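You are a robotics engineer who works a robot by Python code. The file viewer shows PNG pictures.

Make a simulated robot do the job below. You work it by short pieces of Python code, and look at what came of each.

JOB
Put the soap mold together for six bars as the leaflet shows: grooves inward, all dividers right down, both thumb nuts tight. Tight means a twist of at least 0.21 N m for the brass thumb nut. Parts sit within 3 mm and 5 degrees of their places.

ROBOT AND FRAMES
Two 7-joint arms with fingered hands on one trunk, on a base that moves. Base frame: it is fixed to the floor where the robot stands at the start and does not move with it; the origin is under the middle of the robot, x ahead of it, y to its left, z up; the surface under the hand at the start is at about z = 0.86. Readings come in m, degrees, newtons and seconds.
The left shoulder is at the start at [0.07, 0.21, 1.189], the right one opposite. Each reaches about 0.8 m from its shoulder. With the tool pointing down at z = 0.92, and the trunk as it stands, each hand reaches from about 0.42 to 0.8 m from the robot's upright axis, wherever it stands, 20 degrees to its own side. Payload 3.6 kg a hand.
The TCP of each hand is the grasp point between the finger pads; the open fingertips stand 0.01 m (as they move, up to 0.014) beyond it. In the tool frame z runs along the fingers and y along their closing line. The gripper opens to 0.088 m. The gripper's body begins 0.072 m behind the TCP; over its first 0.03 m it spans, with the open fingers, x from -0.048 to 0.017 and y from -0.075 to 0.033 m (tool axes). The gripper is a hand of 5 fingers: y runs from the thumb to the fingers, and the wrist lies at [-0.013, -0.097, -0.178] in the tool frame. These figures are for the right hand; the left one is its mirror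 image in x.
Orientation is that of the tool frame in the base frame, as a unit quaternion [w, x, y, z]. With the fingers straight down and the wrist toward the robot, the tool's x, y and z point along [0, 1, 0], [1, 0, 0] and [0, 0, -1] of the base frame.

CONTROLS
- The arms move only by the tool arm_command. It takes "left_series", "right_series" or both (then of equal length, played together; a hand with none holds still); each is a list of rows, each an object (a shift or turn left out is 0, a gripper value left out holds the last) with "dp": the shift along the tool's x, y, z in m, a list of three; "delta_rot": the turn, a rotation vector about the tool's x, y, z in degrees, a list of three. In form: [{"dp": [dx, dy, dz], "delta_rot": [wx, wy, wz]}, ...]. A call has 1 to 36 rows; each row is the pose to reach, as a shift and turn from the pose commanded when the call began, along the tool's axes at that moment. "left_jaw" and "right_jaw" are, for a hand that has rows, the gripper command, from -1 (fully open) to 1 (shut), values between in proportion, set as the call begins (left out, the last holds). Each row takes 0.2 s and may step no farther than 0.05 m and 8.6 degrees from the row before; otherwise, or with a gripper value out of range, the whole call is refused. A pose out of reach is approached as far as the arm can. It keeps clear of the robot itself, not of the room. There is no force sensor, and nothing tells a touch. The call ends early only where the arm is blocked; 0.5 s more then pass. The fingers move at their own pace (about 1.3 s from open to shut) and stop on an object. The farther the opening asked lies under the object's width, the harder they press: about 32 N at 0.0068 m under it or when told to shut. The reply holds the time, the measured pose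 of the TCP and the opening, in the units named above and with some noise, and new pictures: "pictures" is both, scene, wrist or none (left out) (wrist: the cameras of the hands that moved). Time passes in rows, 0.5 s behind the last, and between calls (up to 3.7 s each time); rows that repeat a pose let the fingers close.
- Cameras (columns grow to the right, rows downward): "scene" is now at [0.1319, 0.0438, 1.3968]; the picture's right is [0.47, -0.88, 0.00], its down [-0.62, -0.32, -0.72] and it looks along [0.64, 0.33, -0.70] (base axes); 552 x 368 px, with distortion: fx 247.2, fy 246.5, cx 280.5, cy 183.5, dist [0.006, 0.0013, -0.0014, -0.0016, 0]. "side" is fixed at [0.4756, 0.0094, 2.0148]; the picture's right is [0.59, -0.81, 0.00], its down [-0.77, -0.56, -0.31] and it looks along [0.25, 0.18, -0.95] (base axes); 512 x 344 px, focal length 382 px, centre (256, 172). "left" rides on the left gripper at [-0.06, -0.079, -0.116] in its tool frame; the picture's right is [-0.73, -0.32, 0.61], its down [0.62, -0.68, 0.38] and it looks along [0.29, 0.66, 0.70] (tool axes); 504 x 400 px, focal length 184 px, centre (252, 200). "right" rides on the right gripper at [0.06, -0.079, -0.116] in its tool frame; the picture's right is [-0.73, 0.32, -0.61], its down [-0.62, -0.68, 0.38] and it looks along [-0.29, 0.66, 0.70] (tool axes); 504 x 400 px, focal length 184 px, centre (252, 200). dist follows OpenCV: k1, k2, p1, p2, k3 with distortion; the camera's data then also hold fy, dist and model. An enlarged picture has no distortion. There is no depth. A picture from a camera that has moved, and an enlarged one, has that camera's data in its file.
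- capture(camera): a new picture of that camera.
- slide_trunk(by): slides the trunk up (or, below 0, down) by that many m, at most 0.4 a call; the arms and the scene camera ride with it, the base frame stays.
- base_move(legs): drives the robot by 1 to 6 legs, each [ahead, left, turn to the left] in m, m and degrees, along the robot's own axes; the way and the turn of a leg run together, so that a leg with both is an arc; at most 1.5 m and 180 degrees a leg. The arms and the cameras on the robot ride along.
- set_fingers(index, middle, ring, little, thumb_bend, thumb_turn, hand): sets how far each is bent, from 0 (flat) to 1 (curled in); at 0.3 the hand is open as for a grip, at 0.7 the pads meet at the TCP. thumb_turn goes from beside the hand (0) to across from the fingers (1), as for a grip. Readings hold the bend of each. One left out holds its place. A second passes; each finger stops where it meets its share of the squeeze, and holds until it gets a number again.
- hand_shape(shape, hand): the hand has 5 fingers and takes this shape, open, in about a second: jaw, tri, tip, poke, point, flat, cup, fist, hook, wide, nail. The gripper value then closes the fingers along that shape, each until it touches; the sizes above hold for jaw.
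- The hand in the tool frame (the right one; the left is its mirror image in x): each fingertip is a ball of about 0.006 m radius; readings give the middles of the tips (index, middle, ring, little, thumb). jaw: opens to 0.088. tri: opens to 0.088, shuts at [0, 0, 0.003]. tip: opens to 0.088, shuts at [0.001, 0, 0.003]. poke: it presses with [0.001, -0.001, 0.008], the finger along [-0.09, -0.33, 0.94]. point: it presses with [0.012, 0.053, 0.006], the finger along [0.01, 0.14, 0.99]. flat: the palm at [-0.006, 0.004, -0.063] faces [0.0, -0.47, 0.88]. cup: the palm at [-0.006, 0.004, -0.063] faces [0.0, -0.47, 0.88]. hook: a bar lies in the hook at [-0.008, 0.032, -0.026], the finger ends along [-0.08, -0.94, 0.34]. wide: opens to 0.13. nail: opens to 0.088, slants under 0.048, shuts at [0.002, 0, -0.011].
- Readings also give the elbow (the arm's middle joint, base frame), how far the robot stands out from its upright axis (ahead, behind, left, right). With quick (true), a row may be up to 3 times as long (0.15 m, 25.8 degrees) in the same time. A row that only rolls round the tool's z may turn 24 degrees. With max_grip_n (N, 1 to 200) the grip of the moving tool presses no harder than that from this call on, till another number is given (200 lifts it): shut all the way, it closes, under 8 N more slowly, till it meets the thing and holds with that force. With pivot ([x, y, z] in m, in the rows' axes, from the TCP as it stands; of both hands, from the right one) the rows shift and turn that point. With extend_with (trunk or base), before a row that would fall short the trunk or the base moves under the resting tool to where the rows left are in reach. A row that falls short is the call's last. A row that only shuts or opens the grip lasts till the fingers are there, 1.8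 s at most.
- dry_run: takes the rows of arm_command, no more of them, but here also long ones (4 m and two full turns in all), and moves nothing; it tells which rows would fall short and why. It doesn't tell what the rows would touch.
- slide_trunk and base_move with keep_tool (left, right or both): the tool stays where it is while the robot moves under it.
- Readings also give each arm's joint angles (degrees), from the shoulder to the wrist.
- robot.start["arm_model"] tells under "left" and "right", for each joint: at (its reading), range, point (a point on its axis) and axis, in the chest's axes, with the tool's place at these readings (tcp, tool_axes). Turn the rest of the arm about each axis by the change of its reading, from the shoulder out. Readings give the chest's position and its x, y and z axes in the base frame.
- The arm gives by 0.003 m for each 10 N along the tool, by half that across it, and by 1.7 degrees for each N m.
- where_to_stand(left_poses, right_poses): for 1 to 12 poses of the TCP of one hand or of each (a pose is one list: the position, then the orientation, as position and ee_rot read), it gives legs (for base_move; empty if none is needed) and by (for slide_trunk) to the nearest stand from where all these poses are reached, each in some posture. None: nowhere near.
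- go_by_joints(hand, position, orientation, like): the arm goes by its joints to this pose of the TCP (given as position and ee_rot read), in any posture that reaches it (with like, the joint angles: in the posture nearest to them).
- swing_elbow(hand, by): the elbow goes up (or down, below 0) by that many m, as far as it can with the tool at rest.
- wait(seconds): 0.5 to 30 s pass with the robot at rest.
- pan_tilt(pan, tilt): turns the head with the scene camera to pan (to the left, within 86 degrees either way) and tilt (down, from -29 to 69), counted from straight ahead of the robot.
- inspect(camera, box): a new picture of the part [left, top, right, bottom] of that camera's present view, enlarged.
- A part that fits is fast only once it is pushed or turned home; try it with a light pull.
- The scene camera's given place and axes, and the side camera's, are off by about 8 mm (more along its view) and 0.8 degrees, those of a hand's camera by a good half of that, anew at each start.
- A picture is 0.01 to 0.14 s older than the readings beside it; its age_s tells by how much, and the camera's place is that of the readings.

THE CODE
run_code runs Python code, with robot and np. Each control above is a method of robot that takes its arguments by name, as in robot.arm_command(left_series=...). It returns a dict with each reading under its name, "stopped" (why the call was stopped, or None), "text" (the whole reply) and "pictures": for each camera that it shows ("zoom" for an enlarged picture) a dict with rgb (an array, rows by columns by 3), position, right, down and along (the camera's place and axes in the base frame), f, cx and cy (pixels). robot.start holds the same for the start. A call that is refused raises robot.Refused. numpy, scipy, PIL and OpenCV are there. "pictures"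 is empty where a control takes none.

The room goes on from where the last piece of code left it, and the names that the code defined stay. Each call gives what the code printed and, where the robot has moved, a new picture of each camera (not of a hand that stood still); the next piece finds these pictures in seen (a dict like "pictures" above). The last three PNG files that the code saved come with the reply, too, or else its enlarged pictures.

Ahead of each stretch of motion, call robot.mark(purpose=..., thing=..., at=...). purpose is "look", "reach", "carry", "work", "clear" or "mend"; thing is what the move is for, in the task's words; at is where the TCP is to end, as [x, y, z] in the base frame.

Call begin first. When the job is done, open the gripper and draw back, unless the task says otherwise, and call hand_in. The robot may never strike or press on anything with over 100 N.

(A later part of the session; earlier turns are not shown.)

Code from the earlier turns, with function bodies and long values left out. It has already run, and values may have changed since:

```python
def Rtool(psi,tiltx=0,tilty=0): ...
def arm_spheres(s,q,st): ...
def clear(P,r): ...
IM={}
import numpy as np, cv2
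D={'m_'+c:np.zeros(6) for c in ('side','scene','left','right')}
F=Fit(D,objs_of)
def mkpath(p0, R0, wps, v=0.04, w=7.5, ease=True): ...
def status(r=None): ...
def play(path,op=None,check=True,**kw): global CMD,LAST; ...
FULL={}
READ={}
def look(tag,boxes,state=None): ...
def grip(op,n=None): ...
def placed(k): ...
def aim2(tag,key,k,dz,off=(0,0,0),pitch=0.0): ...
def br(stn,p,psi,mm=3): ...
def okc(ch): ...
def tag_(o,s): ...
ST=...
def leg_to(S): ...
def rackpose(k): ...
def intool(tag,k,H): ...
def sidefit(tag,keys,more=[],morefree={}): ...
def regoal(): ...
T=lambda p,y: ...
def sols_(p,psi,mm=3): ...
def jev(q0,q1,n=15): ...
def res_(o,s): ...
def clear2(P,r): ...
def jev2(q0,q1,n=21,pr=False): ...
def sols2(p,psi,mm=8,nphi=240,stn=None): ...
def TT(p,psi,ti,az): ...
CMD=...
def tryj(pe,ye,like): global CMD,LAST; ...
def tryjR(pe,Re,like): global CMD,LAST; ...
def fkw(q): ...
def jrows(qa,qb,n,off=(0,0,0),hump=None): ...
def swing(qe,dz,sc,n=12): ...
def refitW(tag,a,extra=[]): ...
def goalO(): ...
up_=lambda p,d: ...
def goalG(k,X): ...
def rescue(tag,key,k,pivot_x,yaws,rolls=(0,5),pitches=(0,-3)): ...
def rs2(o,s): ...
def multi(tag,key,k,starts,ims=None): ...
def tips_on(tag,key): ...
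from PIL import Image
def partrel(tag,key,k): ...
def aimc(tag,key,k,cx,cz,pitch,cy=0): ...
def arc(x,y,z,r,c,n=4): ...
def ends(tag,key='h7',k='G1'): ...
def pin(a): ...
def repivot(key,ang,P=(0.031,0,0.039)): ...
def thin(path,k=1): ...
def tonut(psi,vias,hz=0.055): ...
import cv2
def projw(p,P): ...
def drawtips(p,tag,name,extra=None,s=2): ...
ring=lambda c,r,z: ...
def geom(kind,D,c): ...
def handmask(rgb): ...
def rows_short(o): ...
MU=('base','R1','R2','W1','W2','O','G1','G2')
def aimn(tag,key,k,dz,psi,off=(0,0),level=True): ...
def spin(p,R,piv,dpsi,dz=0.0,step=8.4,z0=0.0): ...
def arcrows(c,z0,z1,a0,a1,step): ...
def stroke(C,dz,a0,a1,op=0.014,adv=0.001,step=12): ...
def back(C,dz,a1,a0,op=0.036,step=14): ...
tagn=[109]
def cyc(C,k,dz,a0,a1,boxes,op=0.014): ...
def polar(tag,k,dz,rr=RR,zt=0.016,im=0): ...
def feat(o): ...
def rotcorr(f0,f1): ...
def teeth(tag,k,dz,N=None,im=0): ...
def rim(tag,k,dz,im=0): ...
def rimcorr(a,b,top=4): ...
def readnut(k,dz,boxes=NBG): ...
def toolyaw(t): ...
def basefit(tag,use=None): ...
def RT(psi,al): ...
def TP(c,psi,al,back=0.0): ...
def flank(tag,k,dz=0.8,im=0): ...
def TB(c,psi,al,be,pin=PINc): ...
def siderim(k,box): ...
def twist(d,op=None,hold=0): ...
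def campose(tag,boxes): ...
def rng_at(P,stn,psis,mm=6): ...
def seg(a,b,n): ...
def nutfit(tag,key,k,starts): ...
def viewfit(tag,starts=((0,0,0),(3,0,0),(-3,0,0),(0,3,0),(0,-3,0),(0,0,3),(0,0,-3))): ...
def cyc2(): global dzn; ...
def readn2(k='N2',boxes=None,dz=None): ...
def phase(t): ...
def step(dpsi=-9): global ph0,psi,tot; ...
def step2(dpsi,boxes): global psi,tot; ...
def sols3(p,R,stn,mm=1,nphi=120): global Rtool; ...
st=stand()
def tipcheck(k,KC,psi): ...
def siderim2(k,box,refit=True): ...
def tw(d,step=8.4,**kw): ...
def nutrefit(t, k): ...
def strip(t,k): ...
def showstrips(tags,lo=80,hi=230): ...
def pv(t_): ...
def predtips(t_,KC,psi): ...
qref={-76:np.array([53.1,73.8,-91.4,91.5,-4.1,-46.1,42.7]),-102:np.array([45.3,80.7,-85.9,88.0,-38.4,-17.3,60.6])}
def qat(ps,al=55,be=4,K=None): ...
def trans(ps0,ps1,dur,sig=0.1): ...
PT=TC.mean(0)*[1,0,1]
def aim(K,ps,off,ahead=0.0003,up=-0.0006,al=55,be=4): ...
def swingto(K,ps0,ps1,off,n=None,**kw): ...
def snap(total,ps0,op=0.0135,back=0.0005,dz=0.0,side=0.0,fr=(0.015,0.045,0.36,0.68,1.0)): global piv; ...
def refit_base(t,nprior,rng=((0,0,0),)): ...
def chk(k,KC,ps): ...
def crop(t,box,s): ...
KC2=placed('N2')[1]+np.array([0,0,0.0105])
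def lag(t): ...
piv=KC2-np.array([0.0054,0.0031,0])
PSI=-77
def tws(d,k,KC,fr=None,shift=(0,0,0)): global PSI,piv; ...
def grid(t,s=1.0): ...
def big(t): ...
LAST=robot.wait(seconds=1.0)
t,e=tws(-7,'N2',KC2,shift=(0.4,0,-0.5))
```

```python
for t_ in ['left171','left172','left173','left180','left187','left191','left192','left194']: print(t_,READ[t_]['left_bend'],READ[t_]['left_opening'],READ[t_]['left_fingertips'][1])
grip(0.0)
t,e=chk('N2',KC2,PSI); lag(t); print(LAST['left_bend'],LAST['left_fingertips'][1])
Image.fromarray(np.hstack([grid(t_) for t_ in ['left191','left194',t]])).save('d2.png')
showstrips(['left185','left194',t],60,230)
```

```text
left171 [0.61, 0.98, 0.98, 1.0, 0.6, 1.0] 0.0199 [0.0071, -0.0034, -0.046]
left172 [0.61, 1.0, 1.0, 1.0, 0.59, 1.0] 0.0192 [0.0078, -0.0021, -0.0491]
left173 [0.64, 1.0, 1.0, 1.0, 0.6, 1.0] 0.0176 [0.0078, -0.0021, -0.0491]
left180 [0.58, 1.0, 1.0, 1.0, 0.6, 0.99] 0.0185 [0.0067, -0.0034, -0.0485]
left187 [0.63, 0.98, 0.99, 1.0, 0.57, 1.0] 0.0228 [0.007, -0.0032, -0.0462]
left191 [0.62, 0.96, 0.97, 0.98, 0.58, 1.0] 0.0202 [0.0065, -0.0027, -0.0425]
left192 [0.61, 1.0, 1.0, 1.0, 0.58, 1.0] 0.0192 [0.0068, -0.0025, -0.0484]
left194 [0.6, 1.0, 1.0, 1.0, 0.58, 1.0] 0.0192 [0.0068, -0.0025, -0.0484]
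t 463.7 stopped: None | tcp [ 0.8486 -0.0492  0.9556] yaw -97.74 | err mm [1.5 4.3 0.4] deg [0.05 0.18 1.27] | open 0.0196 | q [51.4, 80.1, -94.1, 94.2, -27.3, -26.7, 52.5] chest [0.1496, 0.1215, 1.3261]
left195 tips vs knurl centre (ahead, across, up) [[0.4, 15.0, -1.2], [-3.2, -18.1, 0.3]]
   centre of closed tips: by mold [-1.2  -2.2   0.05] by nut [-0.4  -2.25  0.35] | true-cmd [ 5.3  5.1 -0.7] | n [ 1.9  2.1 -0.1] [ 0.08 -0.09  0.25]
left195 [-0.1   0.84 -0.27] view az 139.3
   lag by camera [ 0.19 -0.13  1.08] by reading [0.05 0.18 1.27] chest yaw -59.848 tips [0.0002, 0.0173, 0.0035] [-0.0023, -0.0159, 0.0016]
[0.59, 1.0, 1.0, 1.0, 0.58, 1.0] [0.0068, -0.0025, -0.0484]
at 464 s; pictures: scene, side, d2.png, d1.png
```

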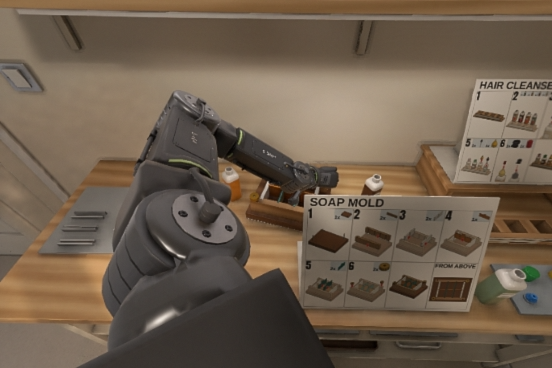

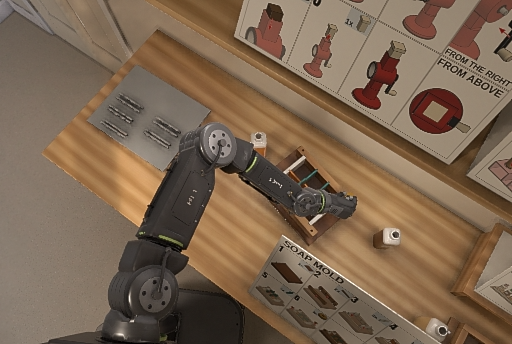

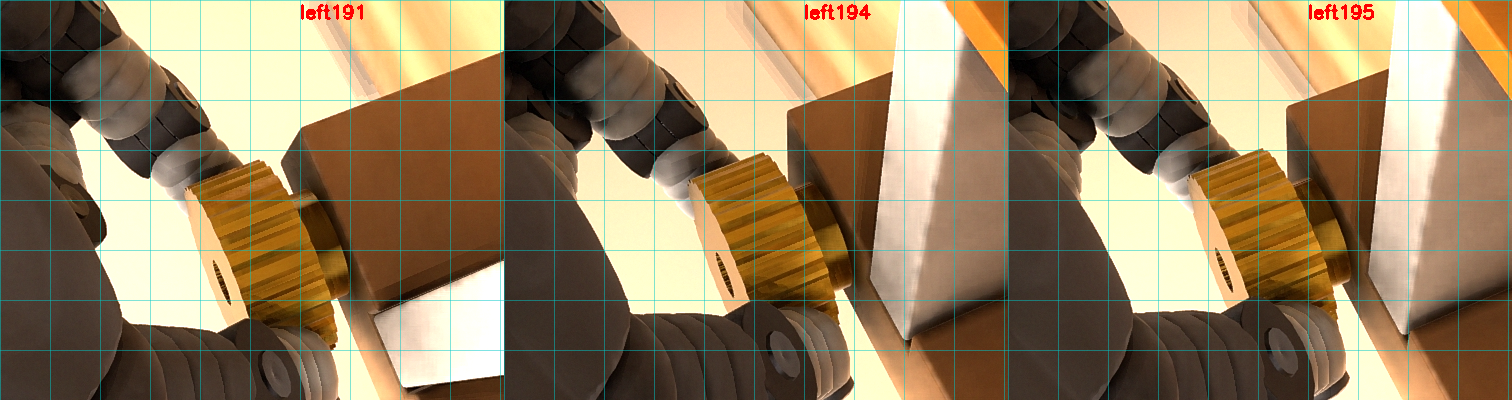

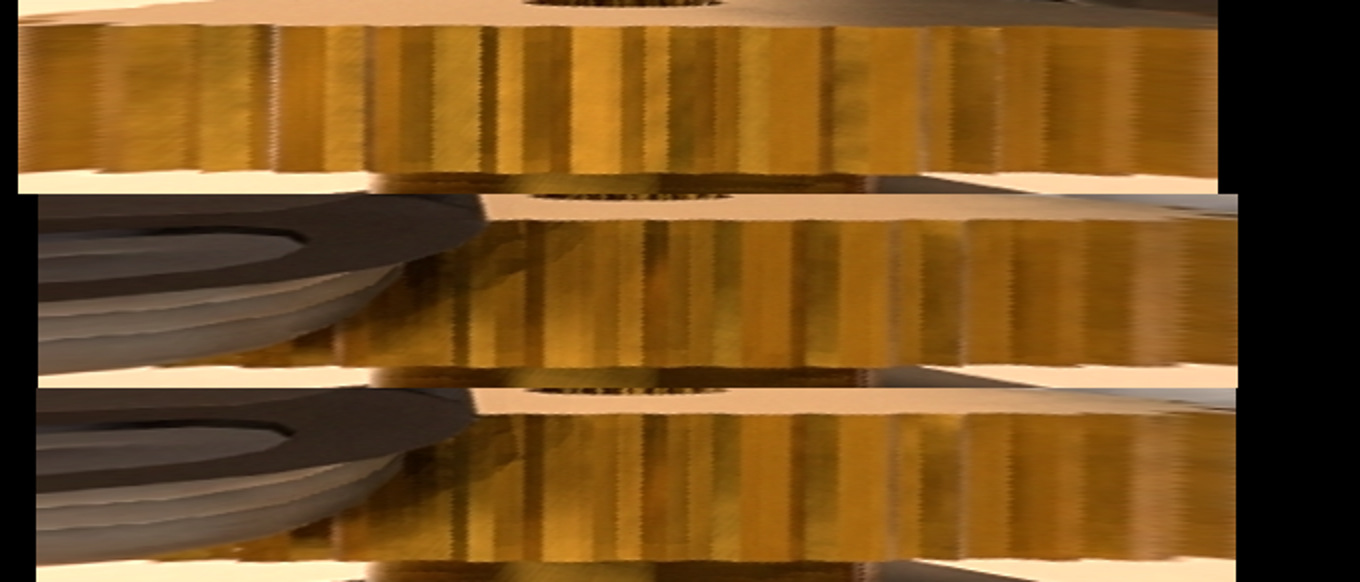

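```python
t,e=tws(-7,'N2',KC2,shift=(0.0,0.8,0))
print(LAST['left_bend'])
Image.fromarray(np.hstack([grid(t_) for t_ in ['left191','left195',t]])).save('d2.png')
showstrips(['left185','left195',t],60,230)
```

```text
t 464.6 stopped: None | tcp [ 0.8488 -0.0491  0.9553] yaw -104.85 | err mm [1.8 4.8 0.1] deg [0.13 0.05 1.15] | open 0.0203 | q [48.1, 81.2, -90.9, 91.8, -42.5, -19.0, 63.2] chest [0.1503, 0.1224, 1.3261]
left196 tips vs knurl centre (ahead, across, up) [[0.3, 14.9, -1.4], [-3.4, -18.2, 0.1]]
   centre of closed tips: by mold [-1.35 -2.3  -0.15] by nut [-0.4  -2.35  0.1 ] | true-cmd [ 5.7  5.9 -0.9] | n [ 2.7  1.8 -0.1] [ 0.01 -0.13  0.34]
left196 [-0.01  0.95 -0.25] view az 132.3
   lag by camera [ 0.21 -0.16  1.14] by reading [0.13 0.05 1.15] chest yaw -59.853 tips [0.0002, 0.0173, 0.0035] [-0.0023, -0.0159, 0.0016]
[0.59, 1.0, 1.0, 1.0, 0.58, 1.0]
at 465 s; pictures: scene, left, side, d2.png, d1.png
```

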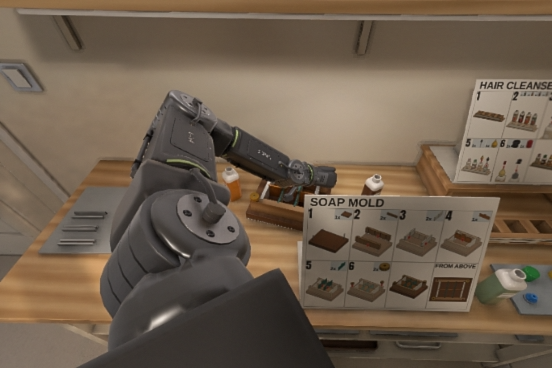

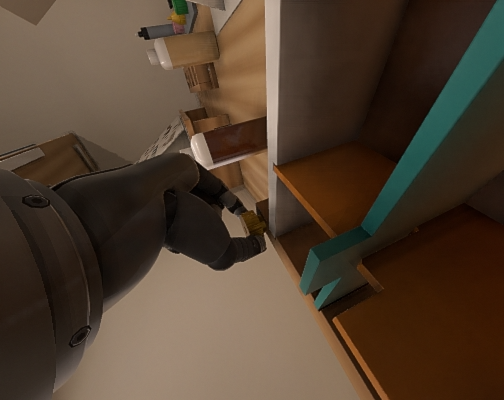

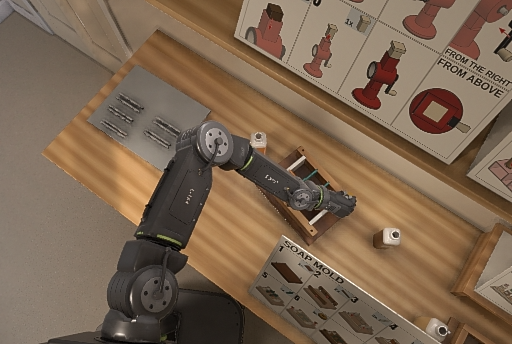

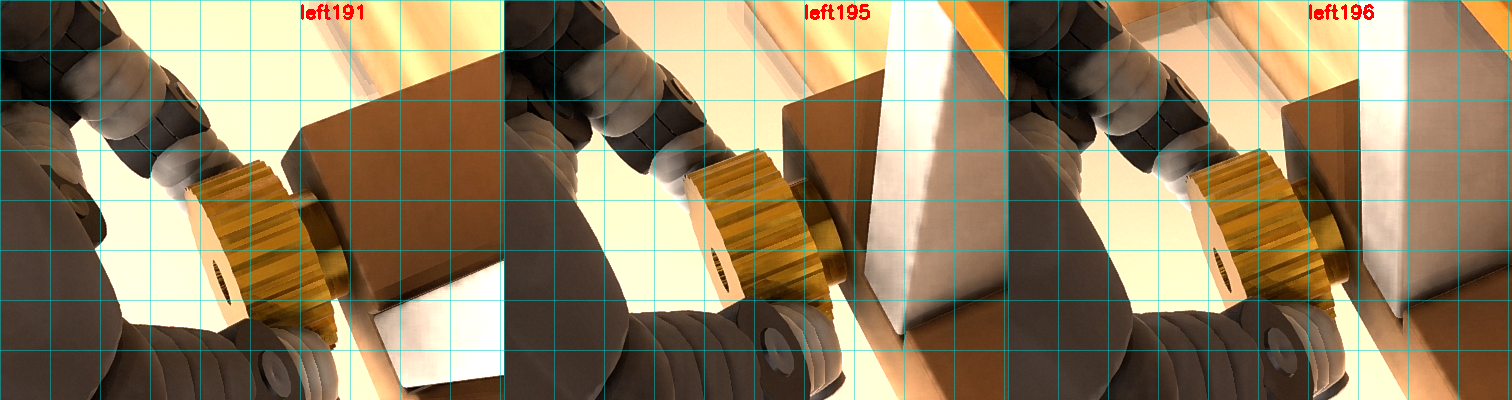

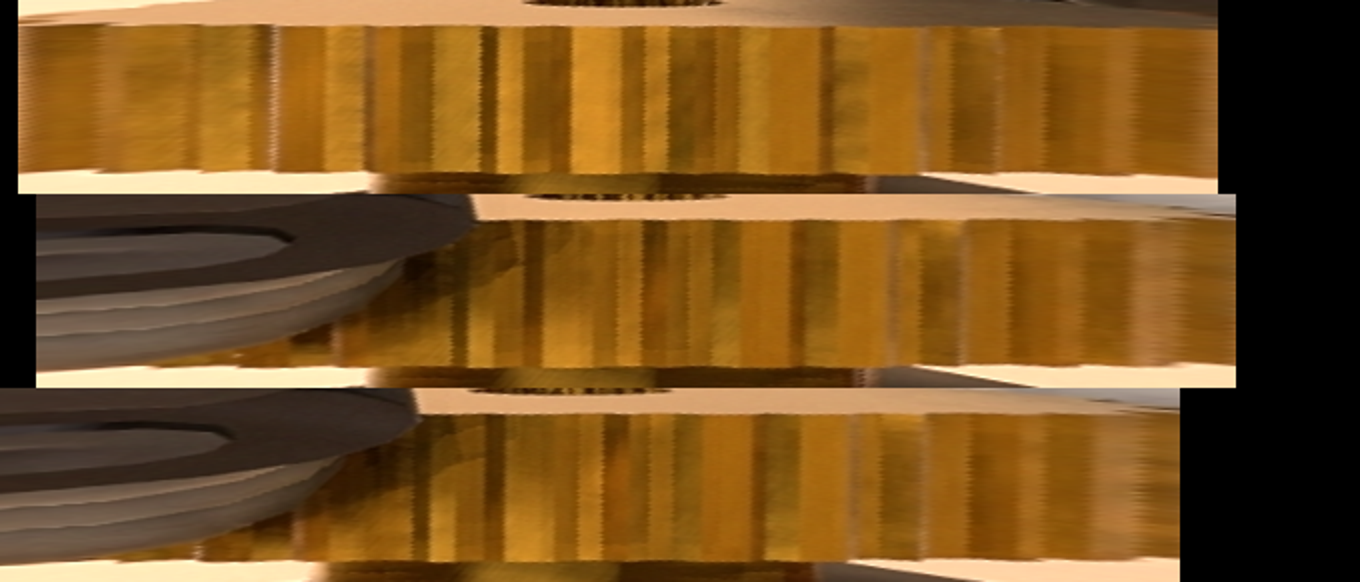

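```python
pa=spin(CMD[0],CMD[1],piv,-21,step=3.5); print(okc(pa))
for ps in (-106,-113,-120,-127):
    p,R=TB(KC2,ps,55,4); S=sols3(p,R,st,nphi=720); qn=np.array(LAST['left_joint angles']); q=S[np.argmin(np.linalg.norm((S-qn)[:,:4],axis=1)+0.01*np.linalg.norm((S-qn)[:,4:],axis=1))]
    print(ps,np.round(q),clear(*arm_spheres('left',q,st)),np.round(p+R@np.array([-0.06,-0.079,-0.116]),3))
t,e=tws(-7,'N2',KC2,fr=[0.47,0.93,1.0])
print(LAST['left_bend'])
Image.fromarray(np.hstack([grid(t_) for t_ in ['left195','left196',t]])).save('d2.png')
showstrips(['left195','left196',t],50,220)
```

```text
(True, 'every row is in reach')
-106 [ 48.  80. -91.  90. -49. -18.  70.] (np.float64(0.07797634679373172), 'leaf') [0.749 0.06  0.976]
-113 [ 48.  81. -91.  86. -83. -14.  99.] (np.float64(0.08150187085211483), 'table') [0.763 0.072 0.976]
-120 [  48.   81.  -92.   82. -122.  -16.  135.] (np.float64(0.08155130397322544), 'table') [0.779 0.082 0.976]
-127 [ 47.  80. -91.  77.  33.  22. -24.] (np.float64(0.08142457156870123), 'table') [0.796 0.09  0.976]
t 465.7 stopped: None | tcp [ 0.8524 -0.052   0.9543] yaw -112.13 | err mm [ 5.3  1.6 -0.9] deg [-0.48  0.09  0.87] | open 0.0204 | q [41.6, 81.7, -83.8, 88.1, -76.0, -12.9, 92.0] chest [0.1507, 0.1204, 1.3245]
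left197 tips vs knurl centre (ahead, across, up) [[2.8, 14.4, -1.9], [4.0, -17.9, 4.2]]
   centre of closed tips: by mold [ 3.   -1.85 -0.55] by nut [ 4.  -1.6 -0.4] | true-cmd [ 9.7  3.7 -1.4] | n [2.3 0.5 0.4] [-0.28  0.29  0.38]
left197 [ 0.41  0.92 -0.18] view az 124.7
   lag by camera [-0.06 -0.21  1.13] by reading [-0.48  0.09  0.87] chest yaw -59.873 tips [-0.001, 0.0163, 0.0021] [0.0032, -0.0163, 0.0015]
[0.62, 1.0, 1.0, 1.0, 0.6, 1.0]
at 466 s; pictures: scene, left, side, d2.png, d1.png
```

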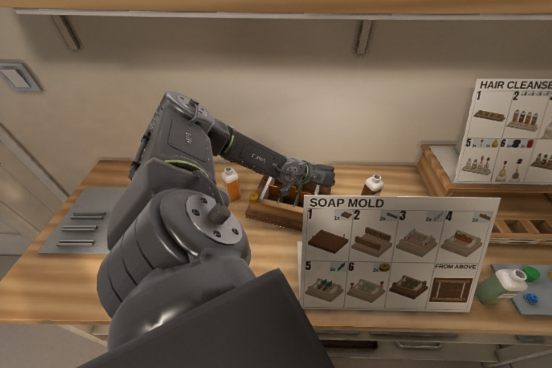

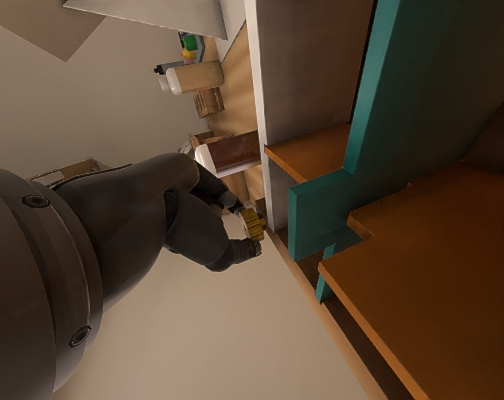

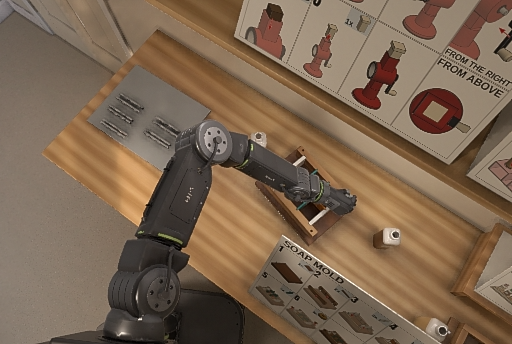

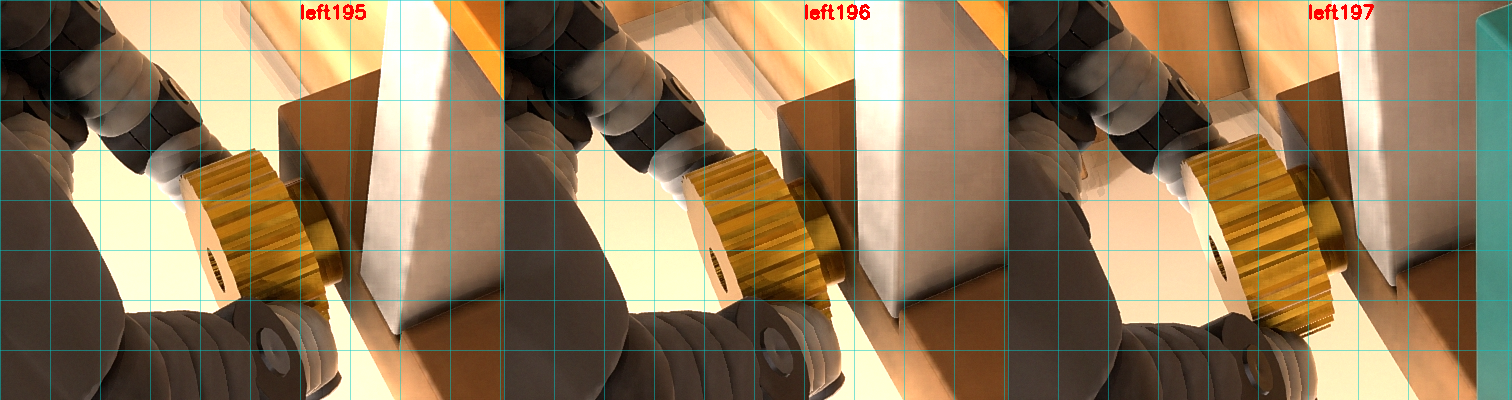

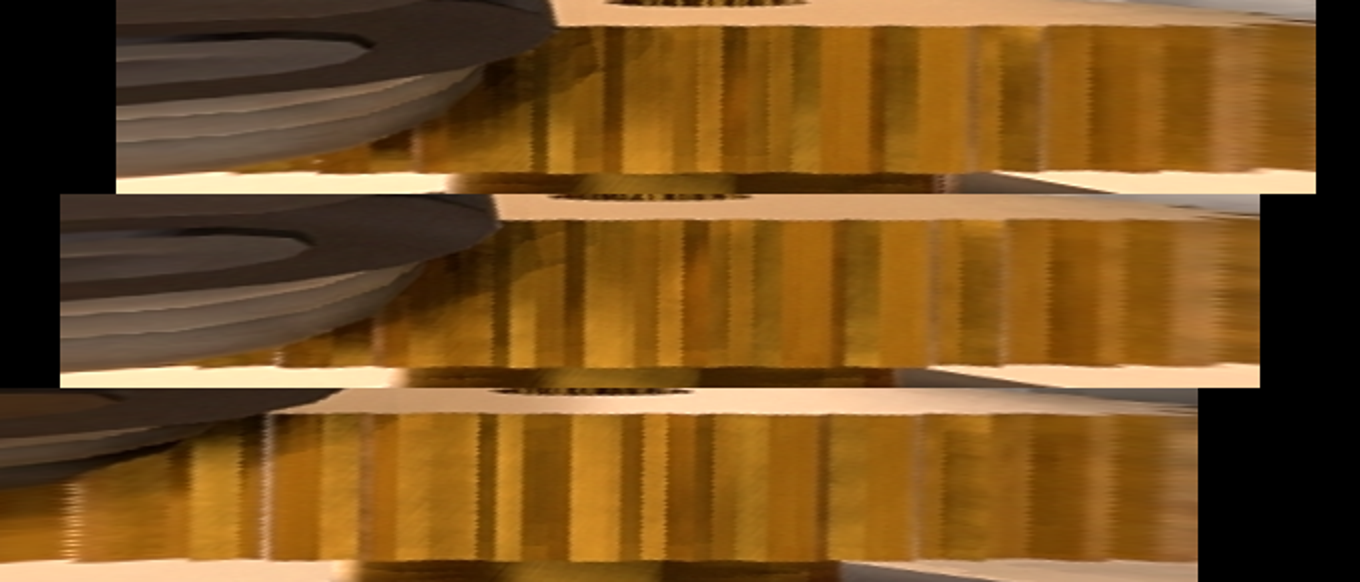

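```python
robot.mark(purpose="clear",thing="second brass thumb nut",at=[float(x) for x in np.round(CMD[0],3)])
grip(0.044)
t,e=chk('N2',KC2,PSI); lag(t)
showstrips(['left185','left197',t],50,220)
KC1=placed('N1')[1]+np.array([0,0,0.0105]); print(KC1)
qn=np.array(LAST['left_joint angles'])
for ps in (-30,-40,-50,-60,-70,-80,-90,-100,-110):
    p,R=TB(KC1,ps,55,4); S=sols3(p,R,st,nphi=360)
    if len(S)==0: print(ps,'none'); continue
    q=S[np.argmin(np.linalg.norm((S-qref[-76])[:,:3],axis=1)+0.3*np.linalg.norm((S-qref[-76])[:,4:],axis=1))]
    print(ps,len(S),np.round(q),clear(*arm_spheres('left',q,st)),np.round(p+R@np.array([-0.06,-0.079,-0.116]),3))
```

```text
t 467.6 stopped: None | tcp [ 0.8507 -0.0518  0.9547] yaw -112.54 | err mm [ 3.6  1.8 -0.5] deg [-0.    0.11  0.47] | open 0.0439 | q [41.5, 81.8, -83.8, 88.3, -76.7, -12.7, 92.4] chest [0.1514, 0.1212, 1.3251]
left198 tips vs knurl centre (ahead, across, up) [[0.7, 27.4, -2.6], [-0.8, -29.7, 1.9]]
   centre of closed tips: by mold [ 0.  -0.6 -0.6] by nut [ 1.2  -0.05 -0.65] | true-cmd [ 6.5  3.8 -1.4] | n [ 2.2  0.3 -0.1] [-0.45  0.24  0.4 ]
left198 [0.74 1.11 0.03] view az 125.3
   lag by camera [ 0.2  -0.18  0.73] by reading [-0.    0.11  0.47] chest yaw -59.861 tips [-0.0003, 0.0281, 0.0027] [-0.0005, -0.0292, 0.002]
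[0.7608 0.1744 0.9526]
-30 203 [-29.  28.  19. 117. -26. -80.   9.] (np.float64(0.012042668218896178), 'leaf') [0.628 0.098 0.977]
-40 270 [-46.  56.  10. 120. -15. -80.  37.] (np.float64(0.03621856938687158), 'leaf') [0.617 0.122 0.977]
-50 310 [  50.   93. -112.  122.  -10.  -78.   71.] (np.float64(0.06412043751760887), 'leaf') [0.61  0.148 0.977]
-60 392 [  42.   96. -109.  122.  -21.  -71.   72.] (np.float64(0.08154571716141804), 'table') [0.608 0.175 0.977]
-70 392 [  41.   99. -111.  121.  -33.  -63.   75.] (np.float64(0.08155105854462166), 'table') [0.61  0.201 0.977]
-80 376 [  36.  101. -109.  118.  -46.  -57.   80.] (np.float64(0.07684075261972384), 'bottle') [0.617 0.227 0.977]
-90 406 [  35.  102. -111.  115.  -61.  -52.   87.] (np.float64(0.07079984577976786), 'bottle') [0.628 0.251 0.977]
-100 445 [  33.  103. -111.  110.  -77.  -49.   97.] (np.float64(0.06396239576430385), 'bottle') [0.644 0.273 0.977]
-110 418 [  33.  103. -111.  105.  -94.  -48.  107.] (np.float64(0.056389386975647916), 'bottle') [0.663 0.292 0.977]
at 468 s; pictures: scene, left, side, d1.png
```

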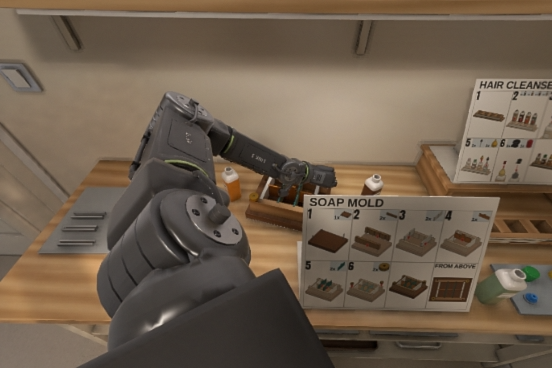

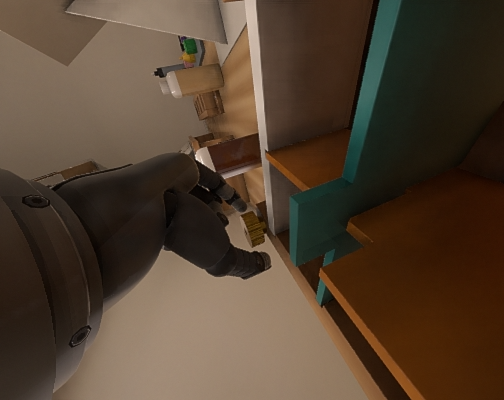

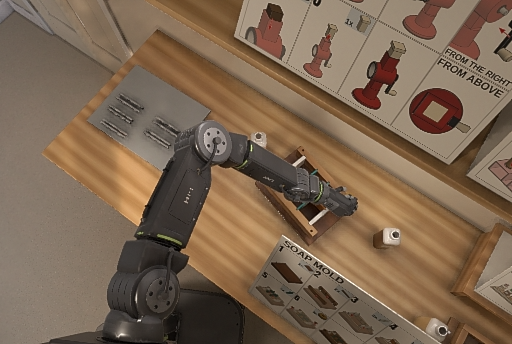

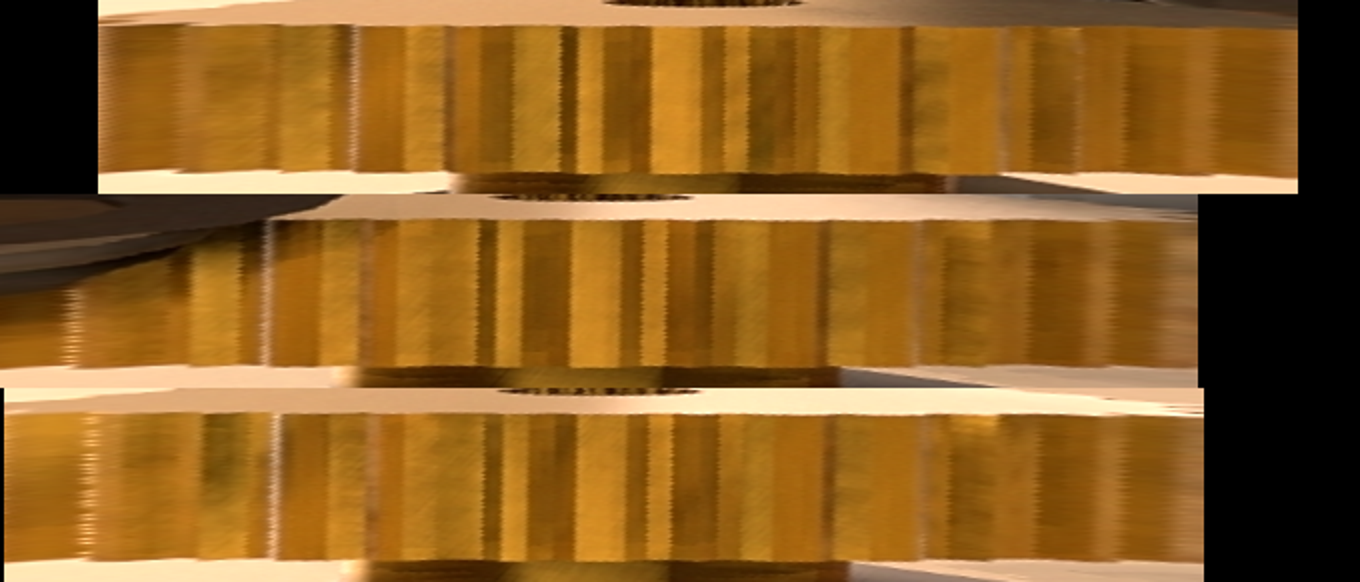

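```python
OFF1=np.array([0.0045,0.003,-0.001])
pe,Re=aim(KC1,-66,OFF1,ahead=-0.002,up=0.0025)
def W(c,ps): return TB(c,ps,55,4,PT)
c0=CMD[0]+CMD[1]@PT; ce=pe+Re@PT
wps=[W(c0+[-0.003,0.002,0.018],-112),W(c0+[-0.025,0.035,0.045],-100),W((c0+ce)/2+[-0.01,0.02,0.05],-86),W(ce+[-0.008,-0.012,0.035],-70),W(ce+[-0.003,-0.002,0.012],-66.5),(pe,Re)]
pa=mkpath(CMD[0],CMD[1],wps,v=0.035,w=6.0)
print(len(pa),okc(pa))
qn=np.array(LAST['left_joint angles'])
for p,R in pa:
    S=sols3(p,R,st,nphi=240); q=S[np.argmin(np.linalg.norm((S-qn)[:,:3],axis=1)+0.1*np.linalg.norm((S-qn)[:,4:],axis=1))]; qn=q
    print(np.round(p,3),np.round(q),np.round(clear(*arm_spheres('left',q,st))[0],3),clear(*arm_spheres('left',q,st))[1])
```

```text
11 (True, 'every row is in reach')
[ 0.845 -0.052  0.971] [ 46.  84. -88.  92. -67. -12.  83.] 0.086 leaf
[ 0.835 -0.041  0.989] [ 40.  87. -80.  99. -37. -17.  56.] 0.07 leaf
[ 0.824 -0.022  0.999] [ 29.  91. -71. 106. -27. -25.  50.] 0.051 leaf
[0.813 0.006 1.003] [ 27.  94. -72. 112. -27. -33.  53.] 0.045 leaf
[0.803 0.038 1.006] [ 23.  98. -73. 116. -29. -39.  59.] 0.054 leaf
[0.793 0.069 1.007] [ 20. 101. -75. 120. -31. -44.  64.] 0.064 leaf
[0.779 0.099 1.006] [ 20. 104. -79. 124. -30. -51.  67.] 0.072 leaf
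[0.761 0.126 1.003] [ 18. 105. -82. 128. -30. -58.  70.] 0.084 leaf
[0.746 0.152 0.996] [ 14. 104. -83. 130. -30. -66.  74.] 0.094 leaf
[0.749 0.167 0.974] [ 11. 100. -82. 126. -27. -69.  76.] 0.098 bottle
[0.753 0.17  0.958] [ 15.  97. -85. 123. -27. -69.  76.] 0.086 table
at 468 s; pictures: scene, side
```

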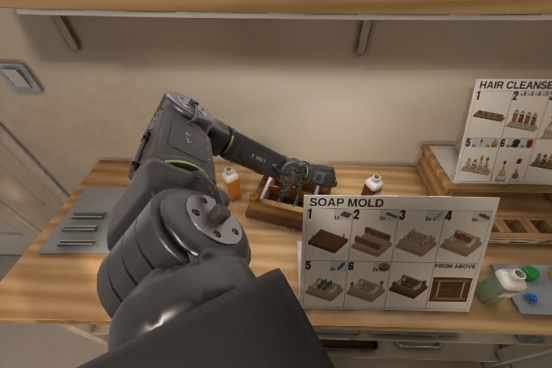

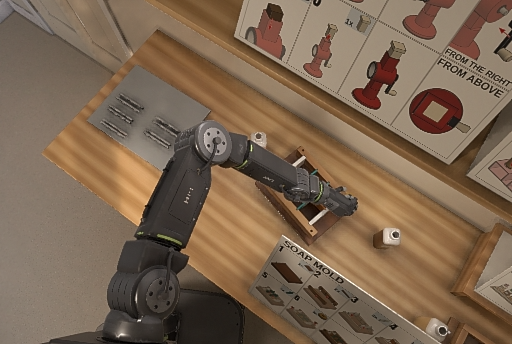

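```python
pa=mkpath(CMD[0],CMD[1],wps,v=0.030,w=6.0)
robot.mark(purpose="reach",thing="first brass thumb nut",at=[float(x) for x in np.round(pa[-1][0],3)])
play(pa,op=0.048)
PSI=-66
t,e=chk('N1',KC1,PSI); lag(t)
F.draw(FULL[t],'d2.png',use=list(MU))
```

```text
t 471.3 stopped: None | tcp [0.7548 0.1701 0.9579] yaw -65.74 | err mm [ 1.8  0.3 -0.1] deg [0.09 0.08 0.26] | open 0.0465 | q [43.0, 98.5, -111.1, 123.3, -27.7, -67.1, 72.1] chest [0.15, 0.1219, 1.3261]
left199 tips vs knurl centre (ahead, across, up) [[-0.1, 31.9, 0.8], [-1.6, -28.2, 5.6]]
   centre of closed tips: by mold [-1.95  1.75  2.9 ] by nut [-2.25  1.65  3.1 ] | true-cmd [ 5.3  1.4 -0.6] | n [1.9 0.1 1.9] [-0.1  -0.15  0.1 ]
left199 [ 0.05 -0.28 -0.2 ] view az 173.0
   lag by camera [ 0.06 -0.07  0.24] by reading [0.09 0.08 0.26] chest yaw -59.861 tips [0.0005, 0.0302, 0.0039] [0.0003, -0.0301, 0.0025]
at 471 s; pictures: scene, left, side, d1.png, d2.png
```

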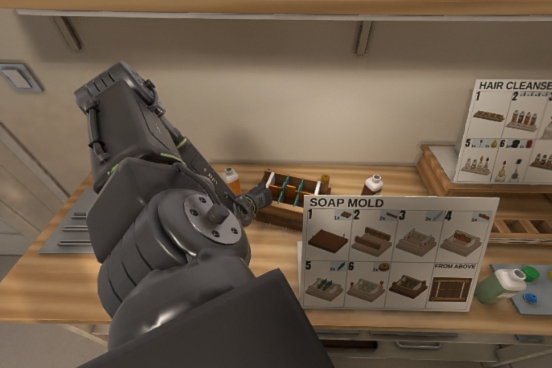

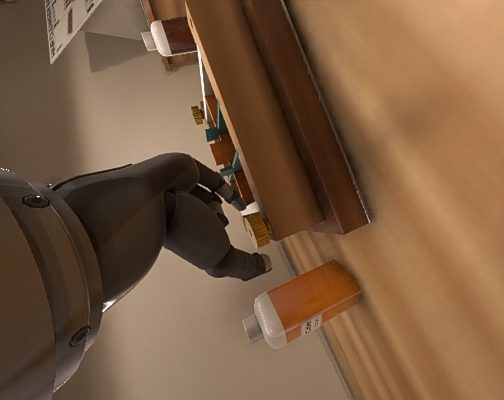

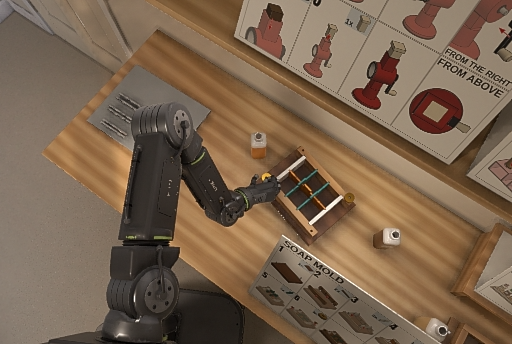

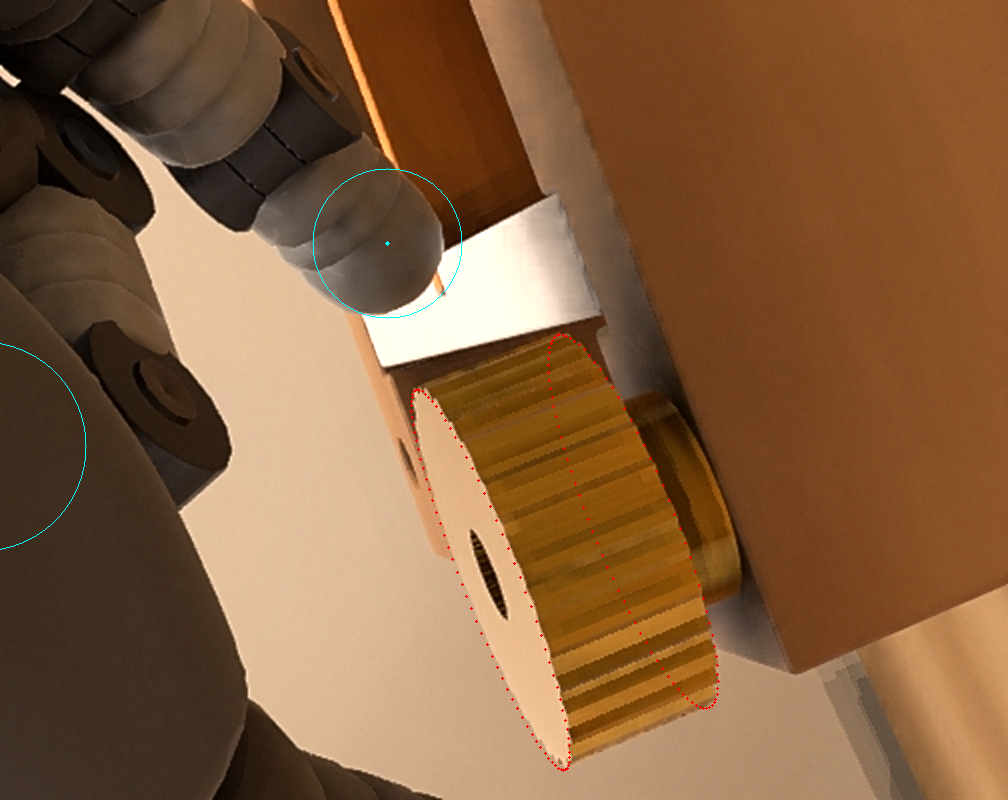

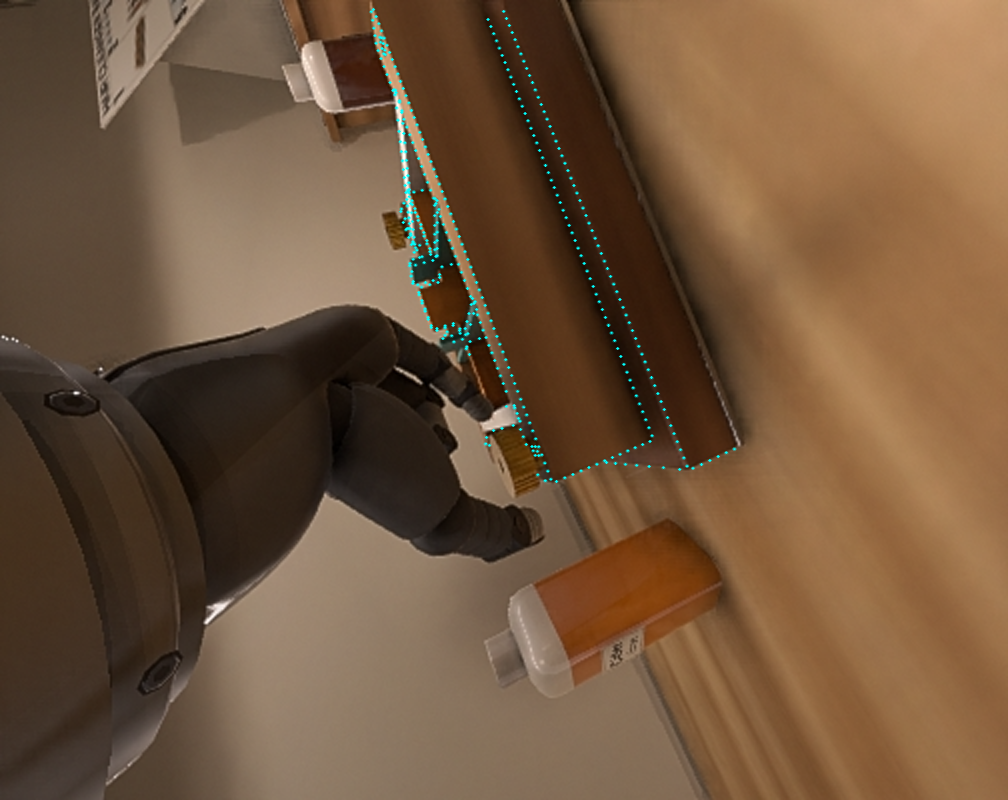

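```python
B=Rtool(-66); dv=0.0014*B[:,0]-0.0019*B[:,1]+np.array([0,0,-0.0034]); p0,R0=CMD
play([(p0+0.8*dv,R0),(p0+dv,R0)],op=0.030)
t,e=chk('N1',KC1,PSI); lag(t)
```

```text
t 472.2 stopped: None | tcp [0.7535 0.1726 0.9551] yaw -65.74 | err mm [0.  0.5 0.5] deg [0.09 0.08 0.26] | open 0.029 | q [42.7, 97.8, -111.5, 122.5, -28.2, -67.4, 72.9] chest [0.1503, 0.1217, 1.3261]
left200 tips vs knurl centre (ahead, across, up) [[-3.3, 16.5, -2.4], [-4.2, -18.3, 0.8]]
   centre of closed tips: by mold [-4.25 -0.95 -1.25] by nut [-3.35 -1.45 -1.25] | true-cmd [ 1.5  0.7 -1.4] | n [ 0.5 -0.  -0.3] [-0.17  0.14  0.08]
left200 [-0.9   0.47 -0.05] view az 172.6
   lag by camera [0.13 0.09 0.57] by reading [0.09 0.08 0.26] chest yaw -59.861 tips [0.0, 0.0175, 0.003] [0.0003, -0.0174, 0.0022]
at 472 s; pictures: scene, left, side, d1.png
```

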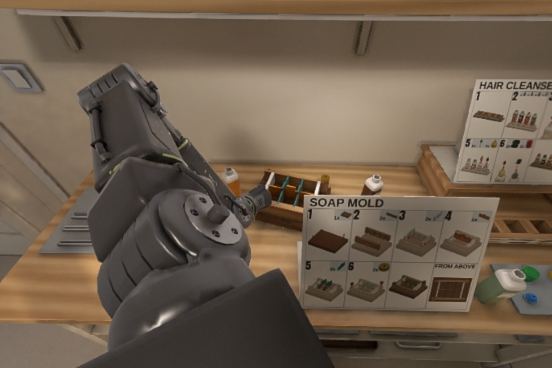

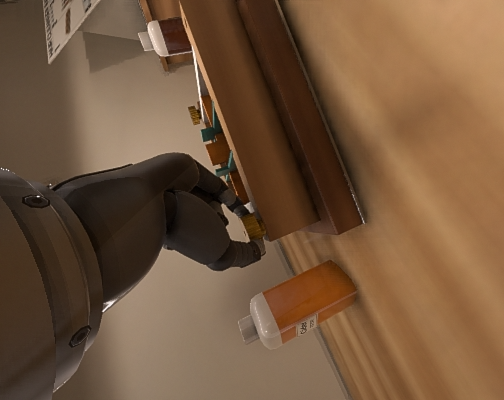

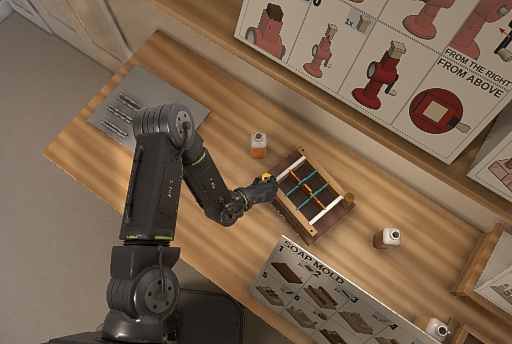

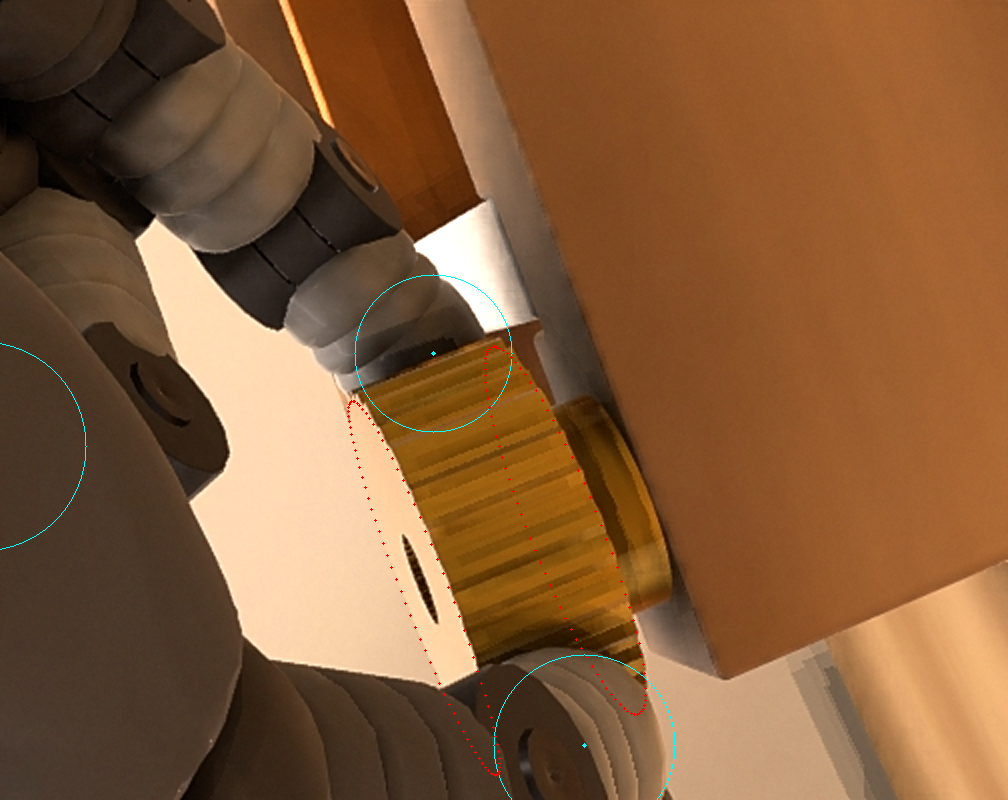

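```python
t='left%d'%tagn[0]; tagn[0]+=1
look(t,[[210,185,294,252],[220,110,440,300],[170,60,300,163],[270,170,390,265]],ST); viewfit(t)
print(np.round(D['n_'+t][:3]*1000,2),np.round(np.degrees(D['n_'+t][3:]),2),np.array(predtips(t,KC1,PSI)).mean(0))
c,dx=nutrefit(t,'N1'); print(dx[:3]*1000,np.array(predtips(t,c+[0,0,0.0105],PSI)).mean(0))
Image.fromarray(np.hstack([grid(t_) for t_ in ['left190','left191',t]])).save('d1.png')
z=robot.inspect(camera='side',box=[238,158,298,198])['pictures']['zoom']; Image.fromarray(np.clip(z['rgb']*1.4,0,255).astype(np.uint8)).resize((1024,688),Image.BICUBIC).save('d2.png')
```

```text
[ 0.72 -0.72 -0.02] [-0.45  0.09  0.12] [-4.1  -0.9  -1.35]
[-0.876   0.4548 -0.0966] [-3.2  -1.35 -1.25]
at 472 s; pictures: d1.png, d2.png
```

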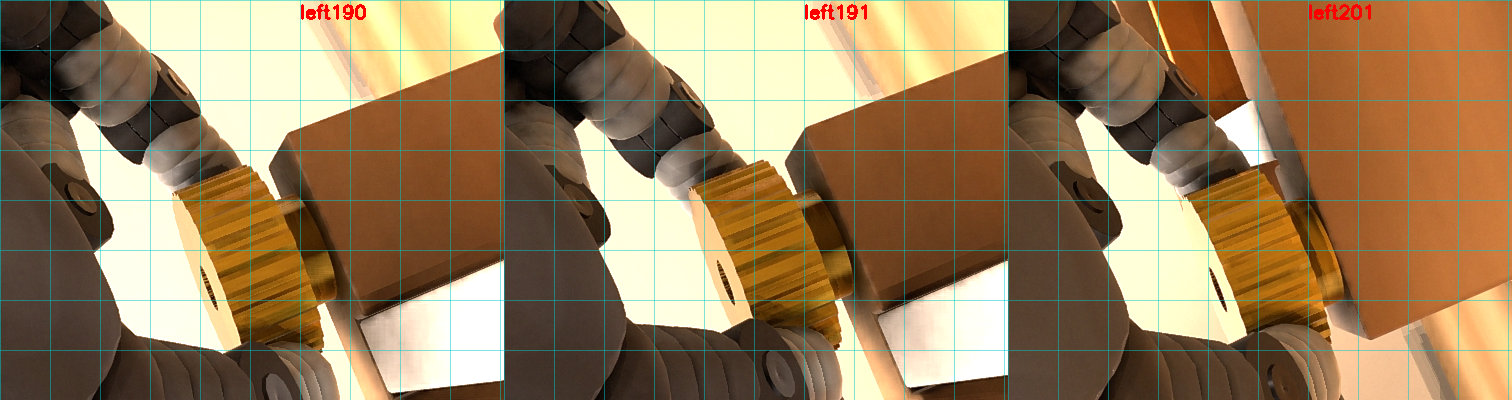

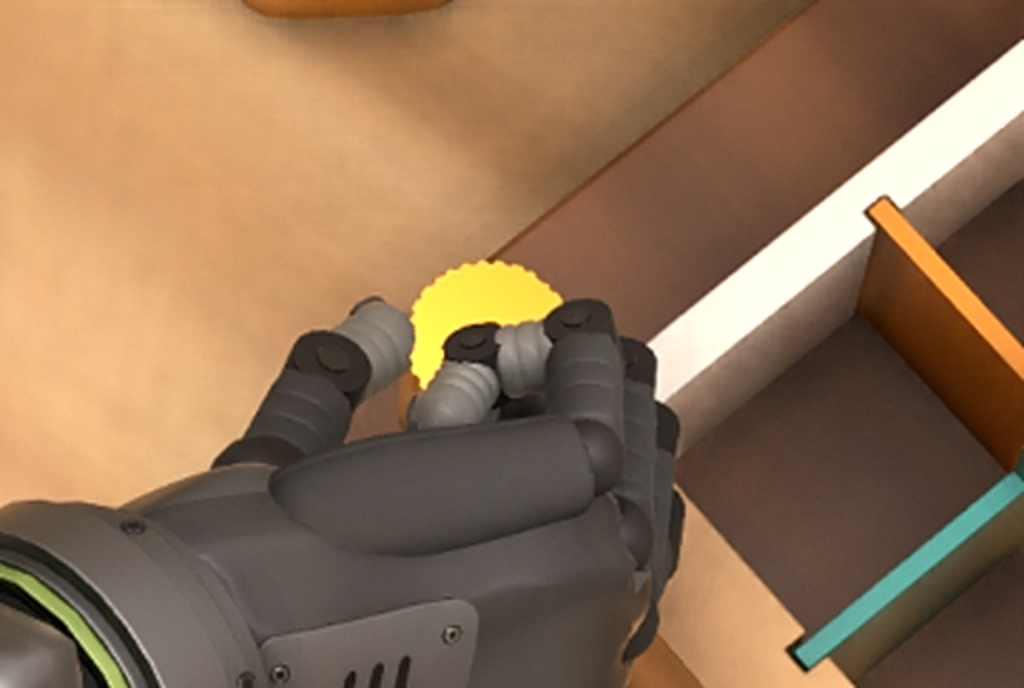

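```python
dv=0.0027*B[:,0]+0.0009*B[:,1]+np.array([0,0,0.0008]); p0,R0=CMD
play([(p0+0.7*dv,R0),(p0+dv,R0)],op=0.034)
t,e=chk('N1',KC1,PSI); lag(t)
z=robot.inspect(camera='side',box=[238,158,298,198])['pictures']['zoom']; Image.fromarray(np.clip(z['rgb']*1.4,0,255).astype(np.uint8)).resize((1024,688),Image.BICUBIC).save('d2.png')
```

```text
t 473.2 stopped: None | tcp [0.757  0.1734 0.956 ] yaw -65.74 | err mm [0.7 1.  0.6] deg [0.09 0.08 0.26] | open 0.0329 | q [42.8, 98.1, -111.3, 122.4, -28.1, -66.9, 72.9] chest [0.1501, 0.1218, 1.3261]
left202 tips vs knurl centre (ahead, across, up) [[-0.2, 22.1, -2.6], [-1.6, -24.2, 2.0]]
   centre of closed tips: by mold [-1.9  -0.75 -0.15] by nut [-1.25 -0.9  -0.15] | true-cmd [ 1.   1.1 -1. ] | n [ 0.7 -1.4  0.5] [-0.2   0.15  0.06]
left202 [-0.51  0.42  0.01] view az 172.4
   lag by camera [0.15 0.13 0.58] by reading [0.09 0.08 0.26] chest yaw -59.861 tips [-0.0003, 0.023, 0.0041] [0.0001, -0.0235, 0.0027]
at 473 s; pictures: scene, left, side, d1.png, d2.png
```

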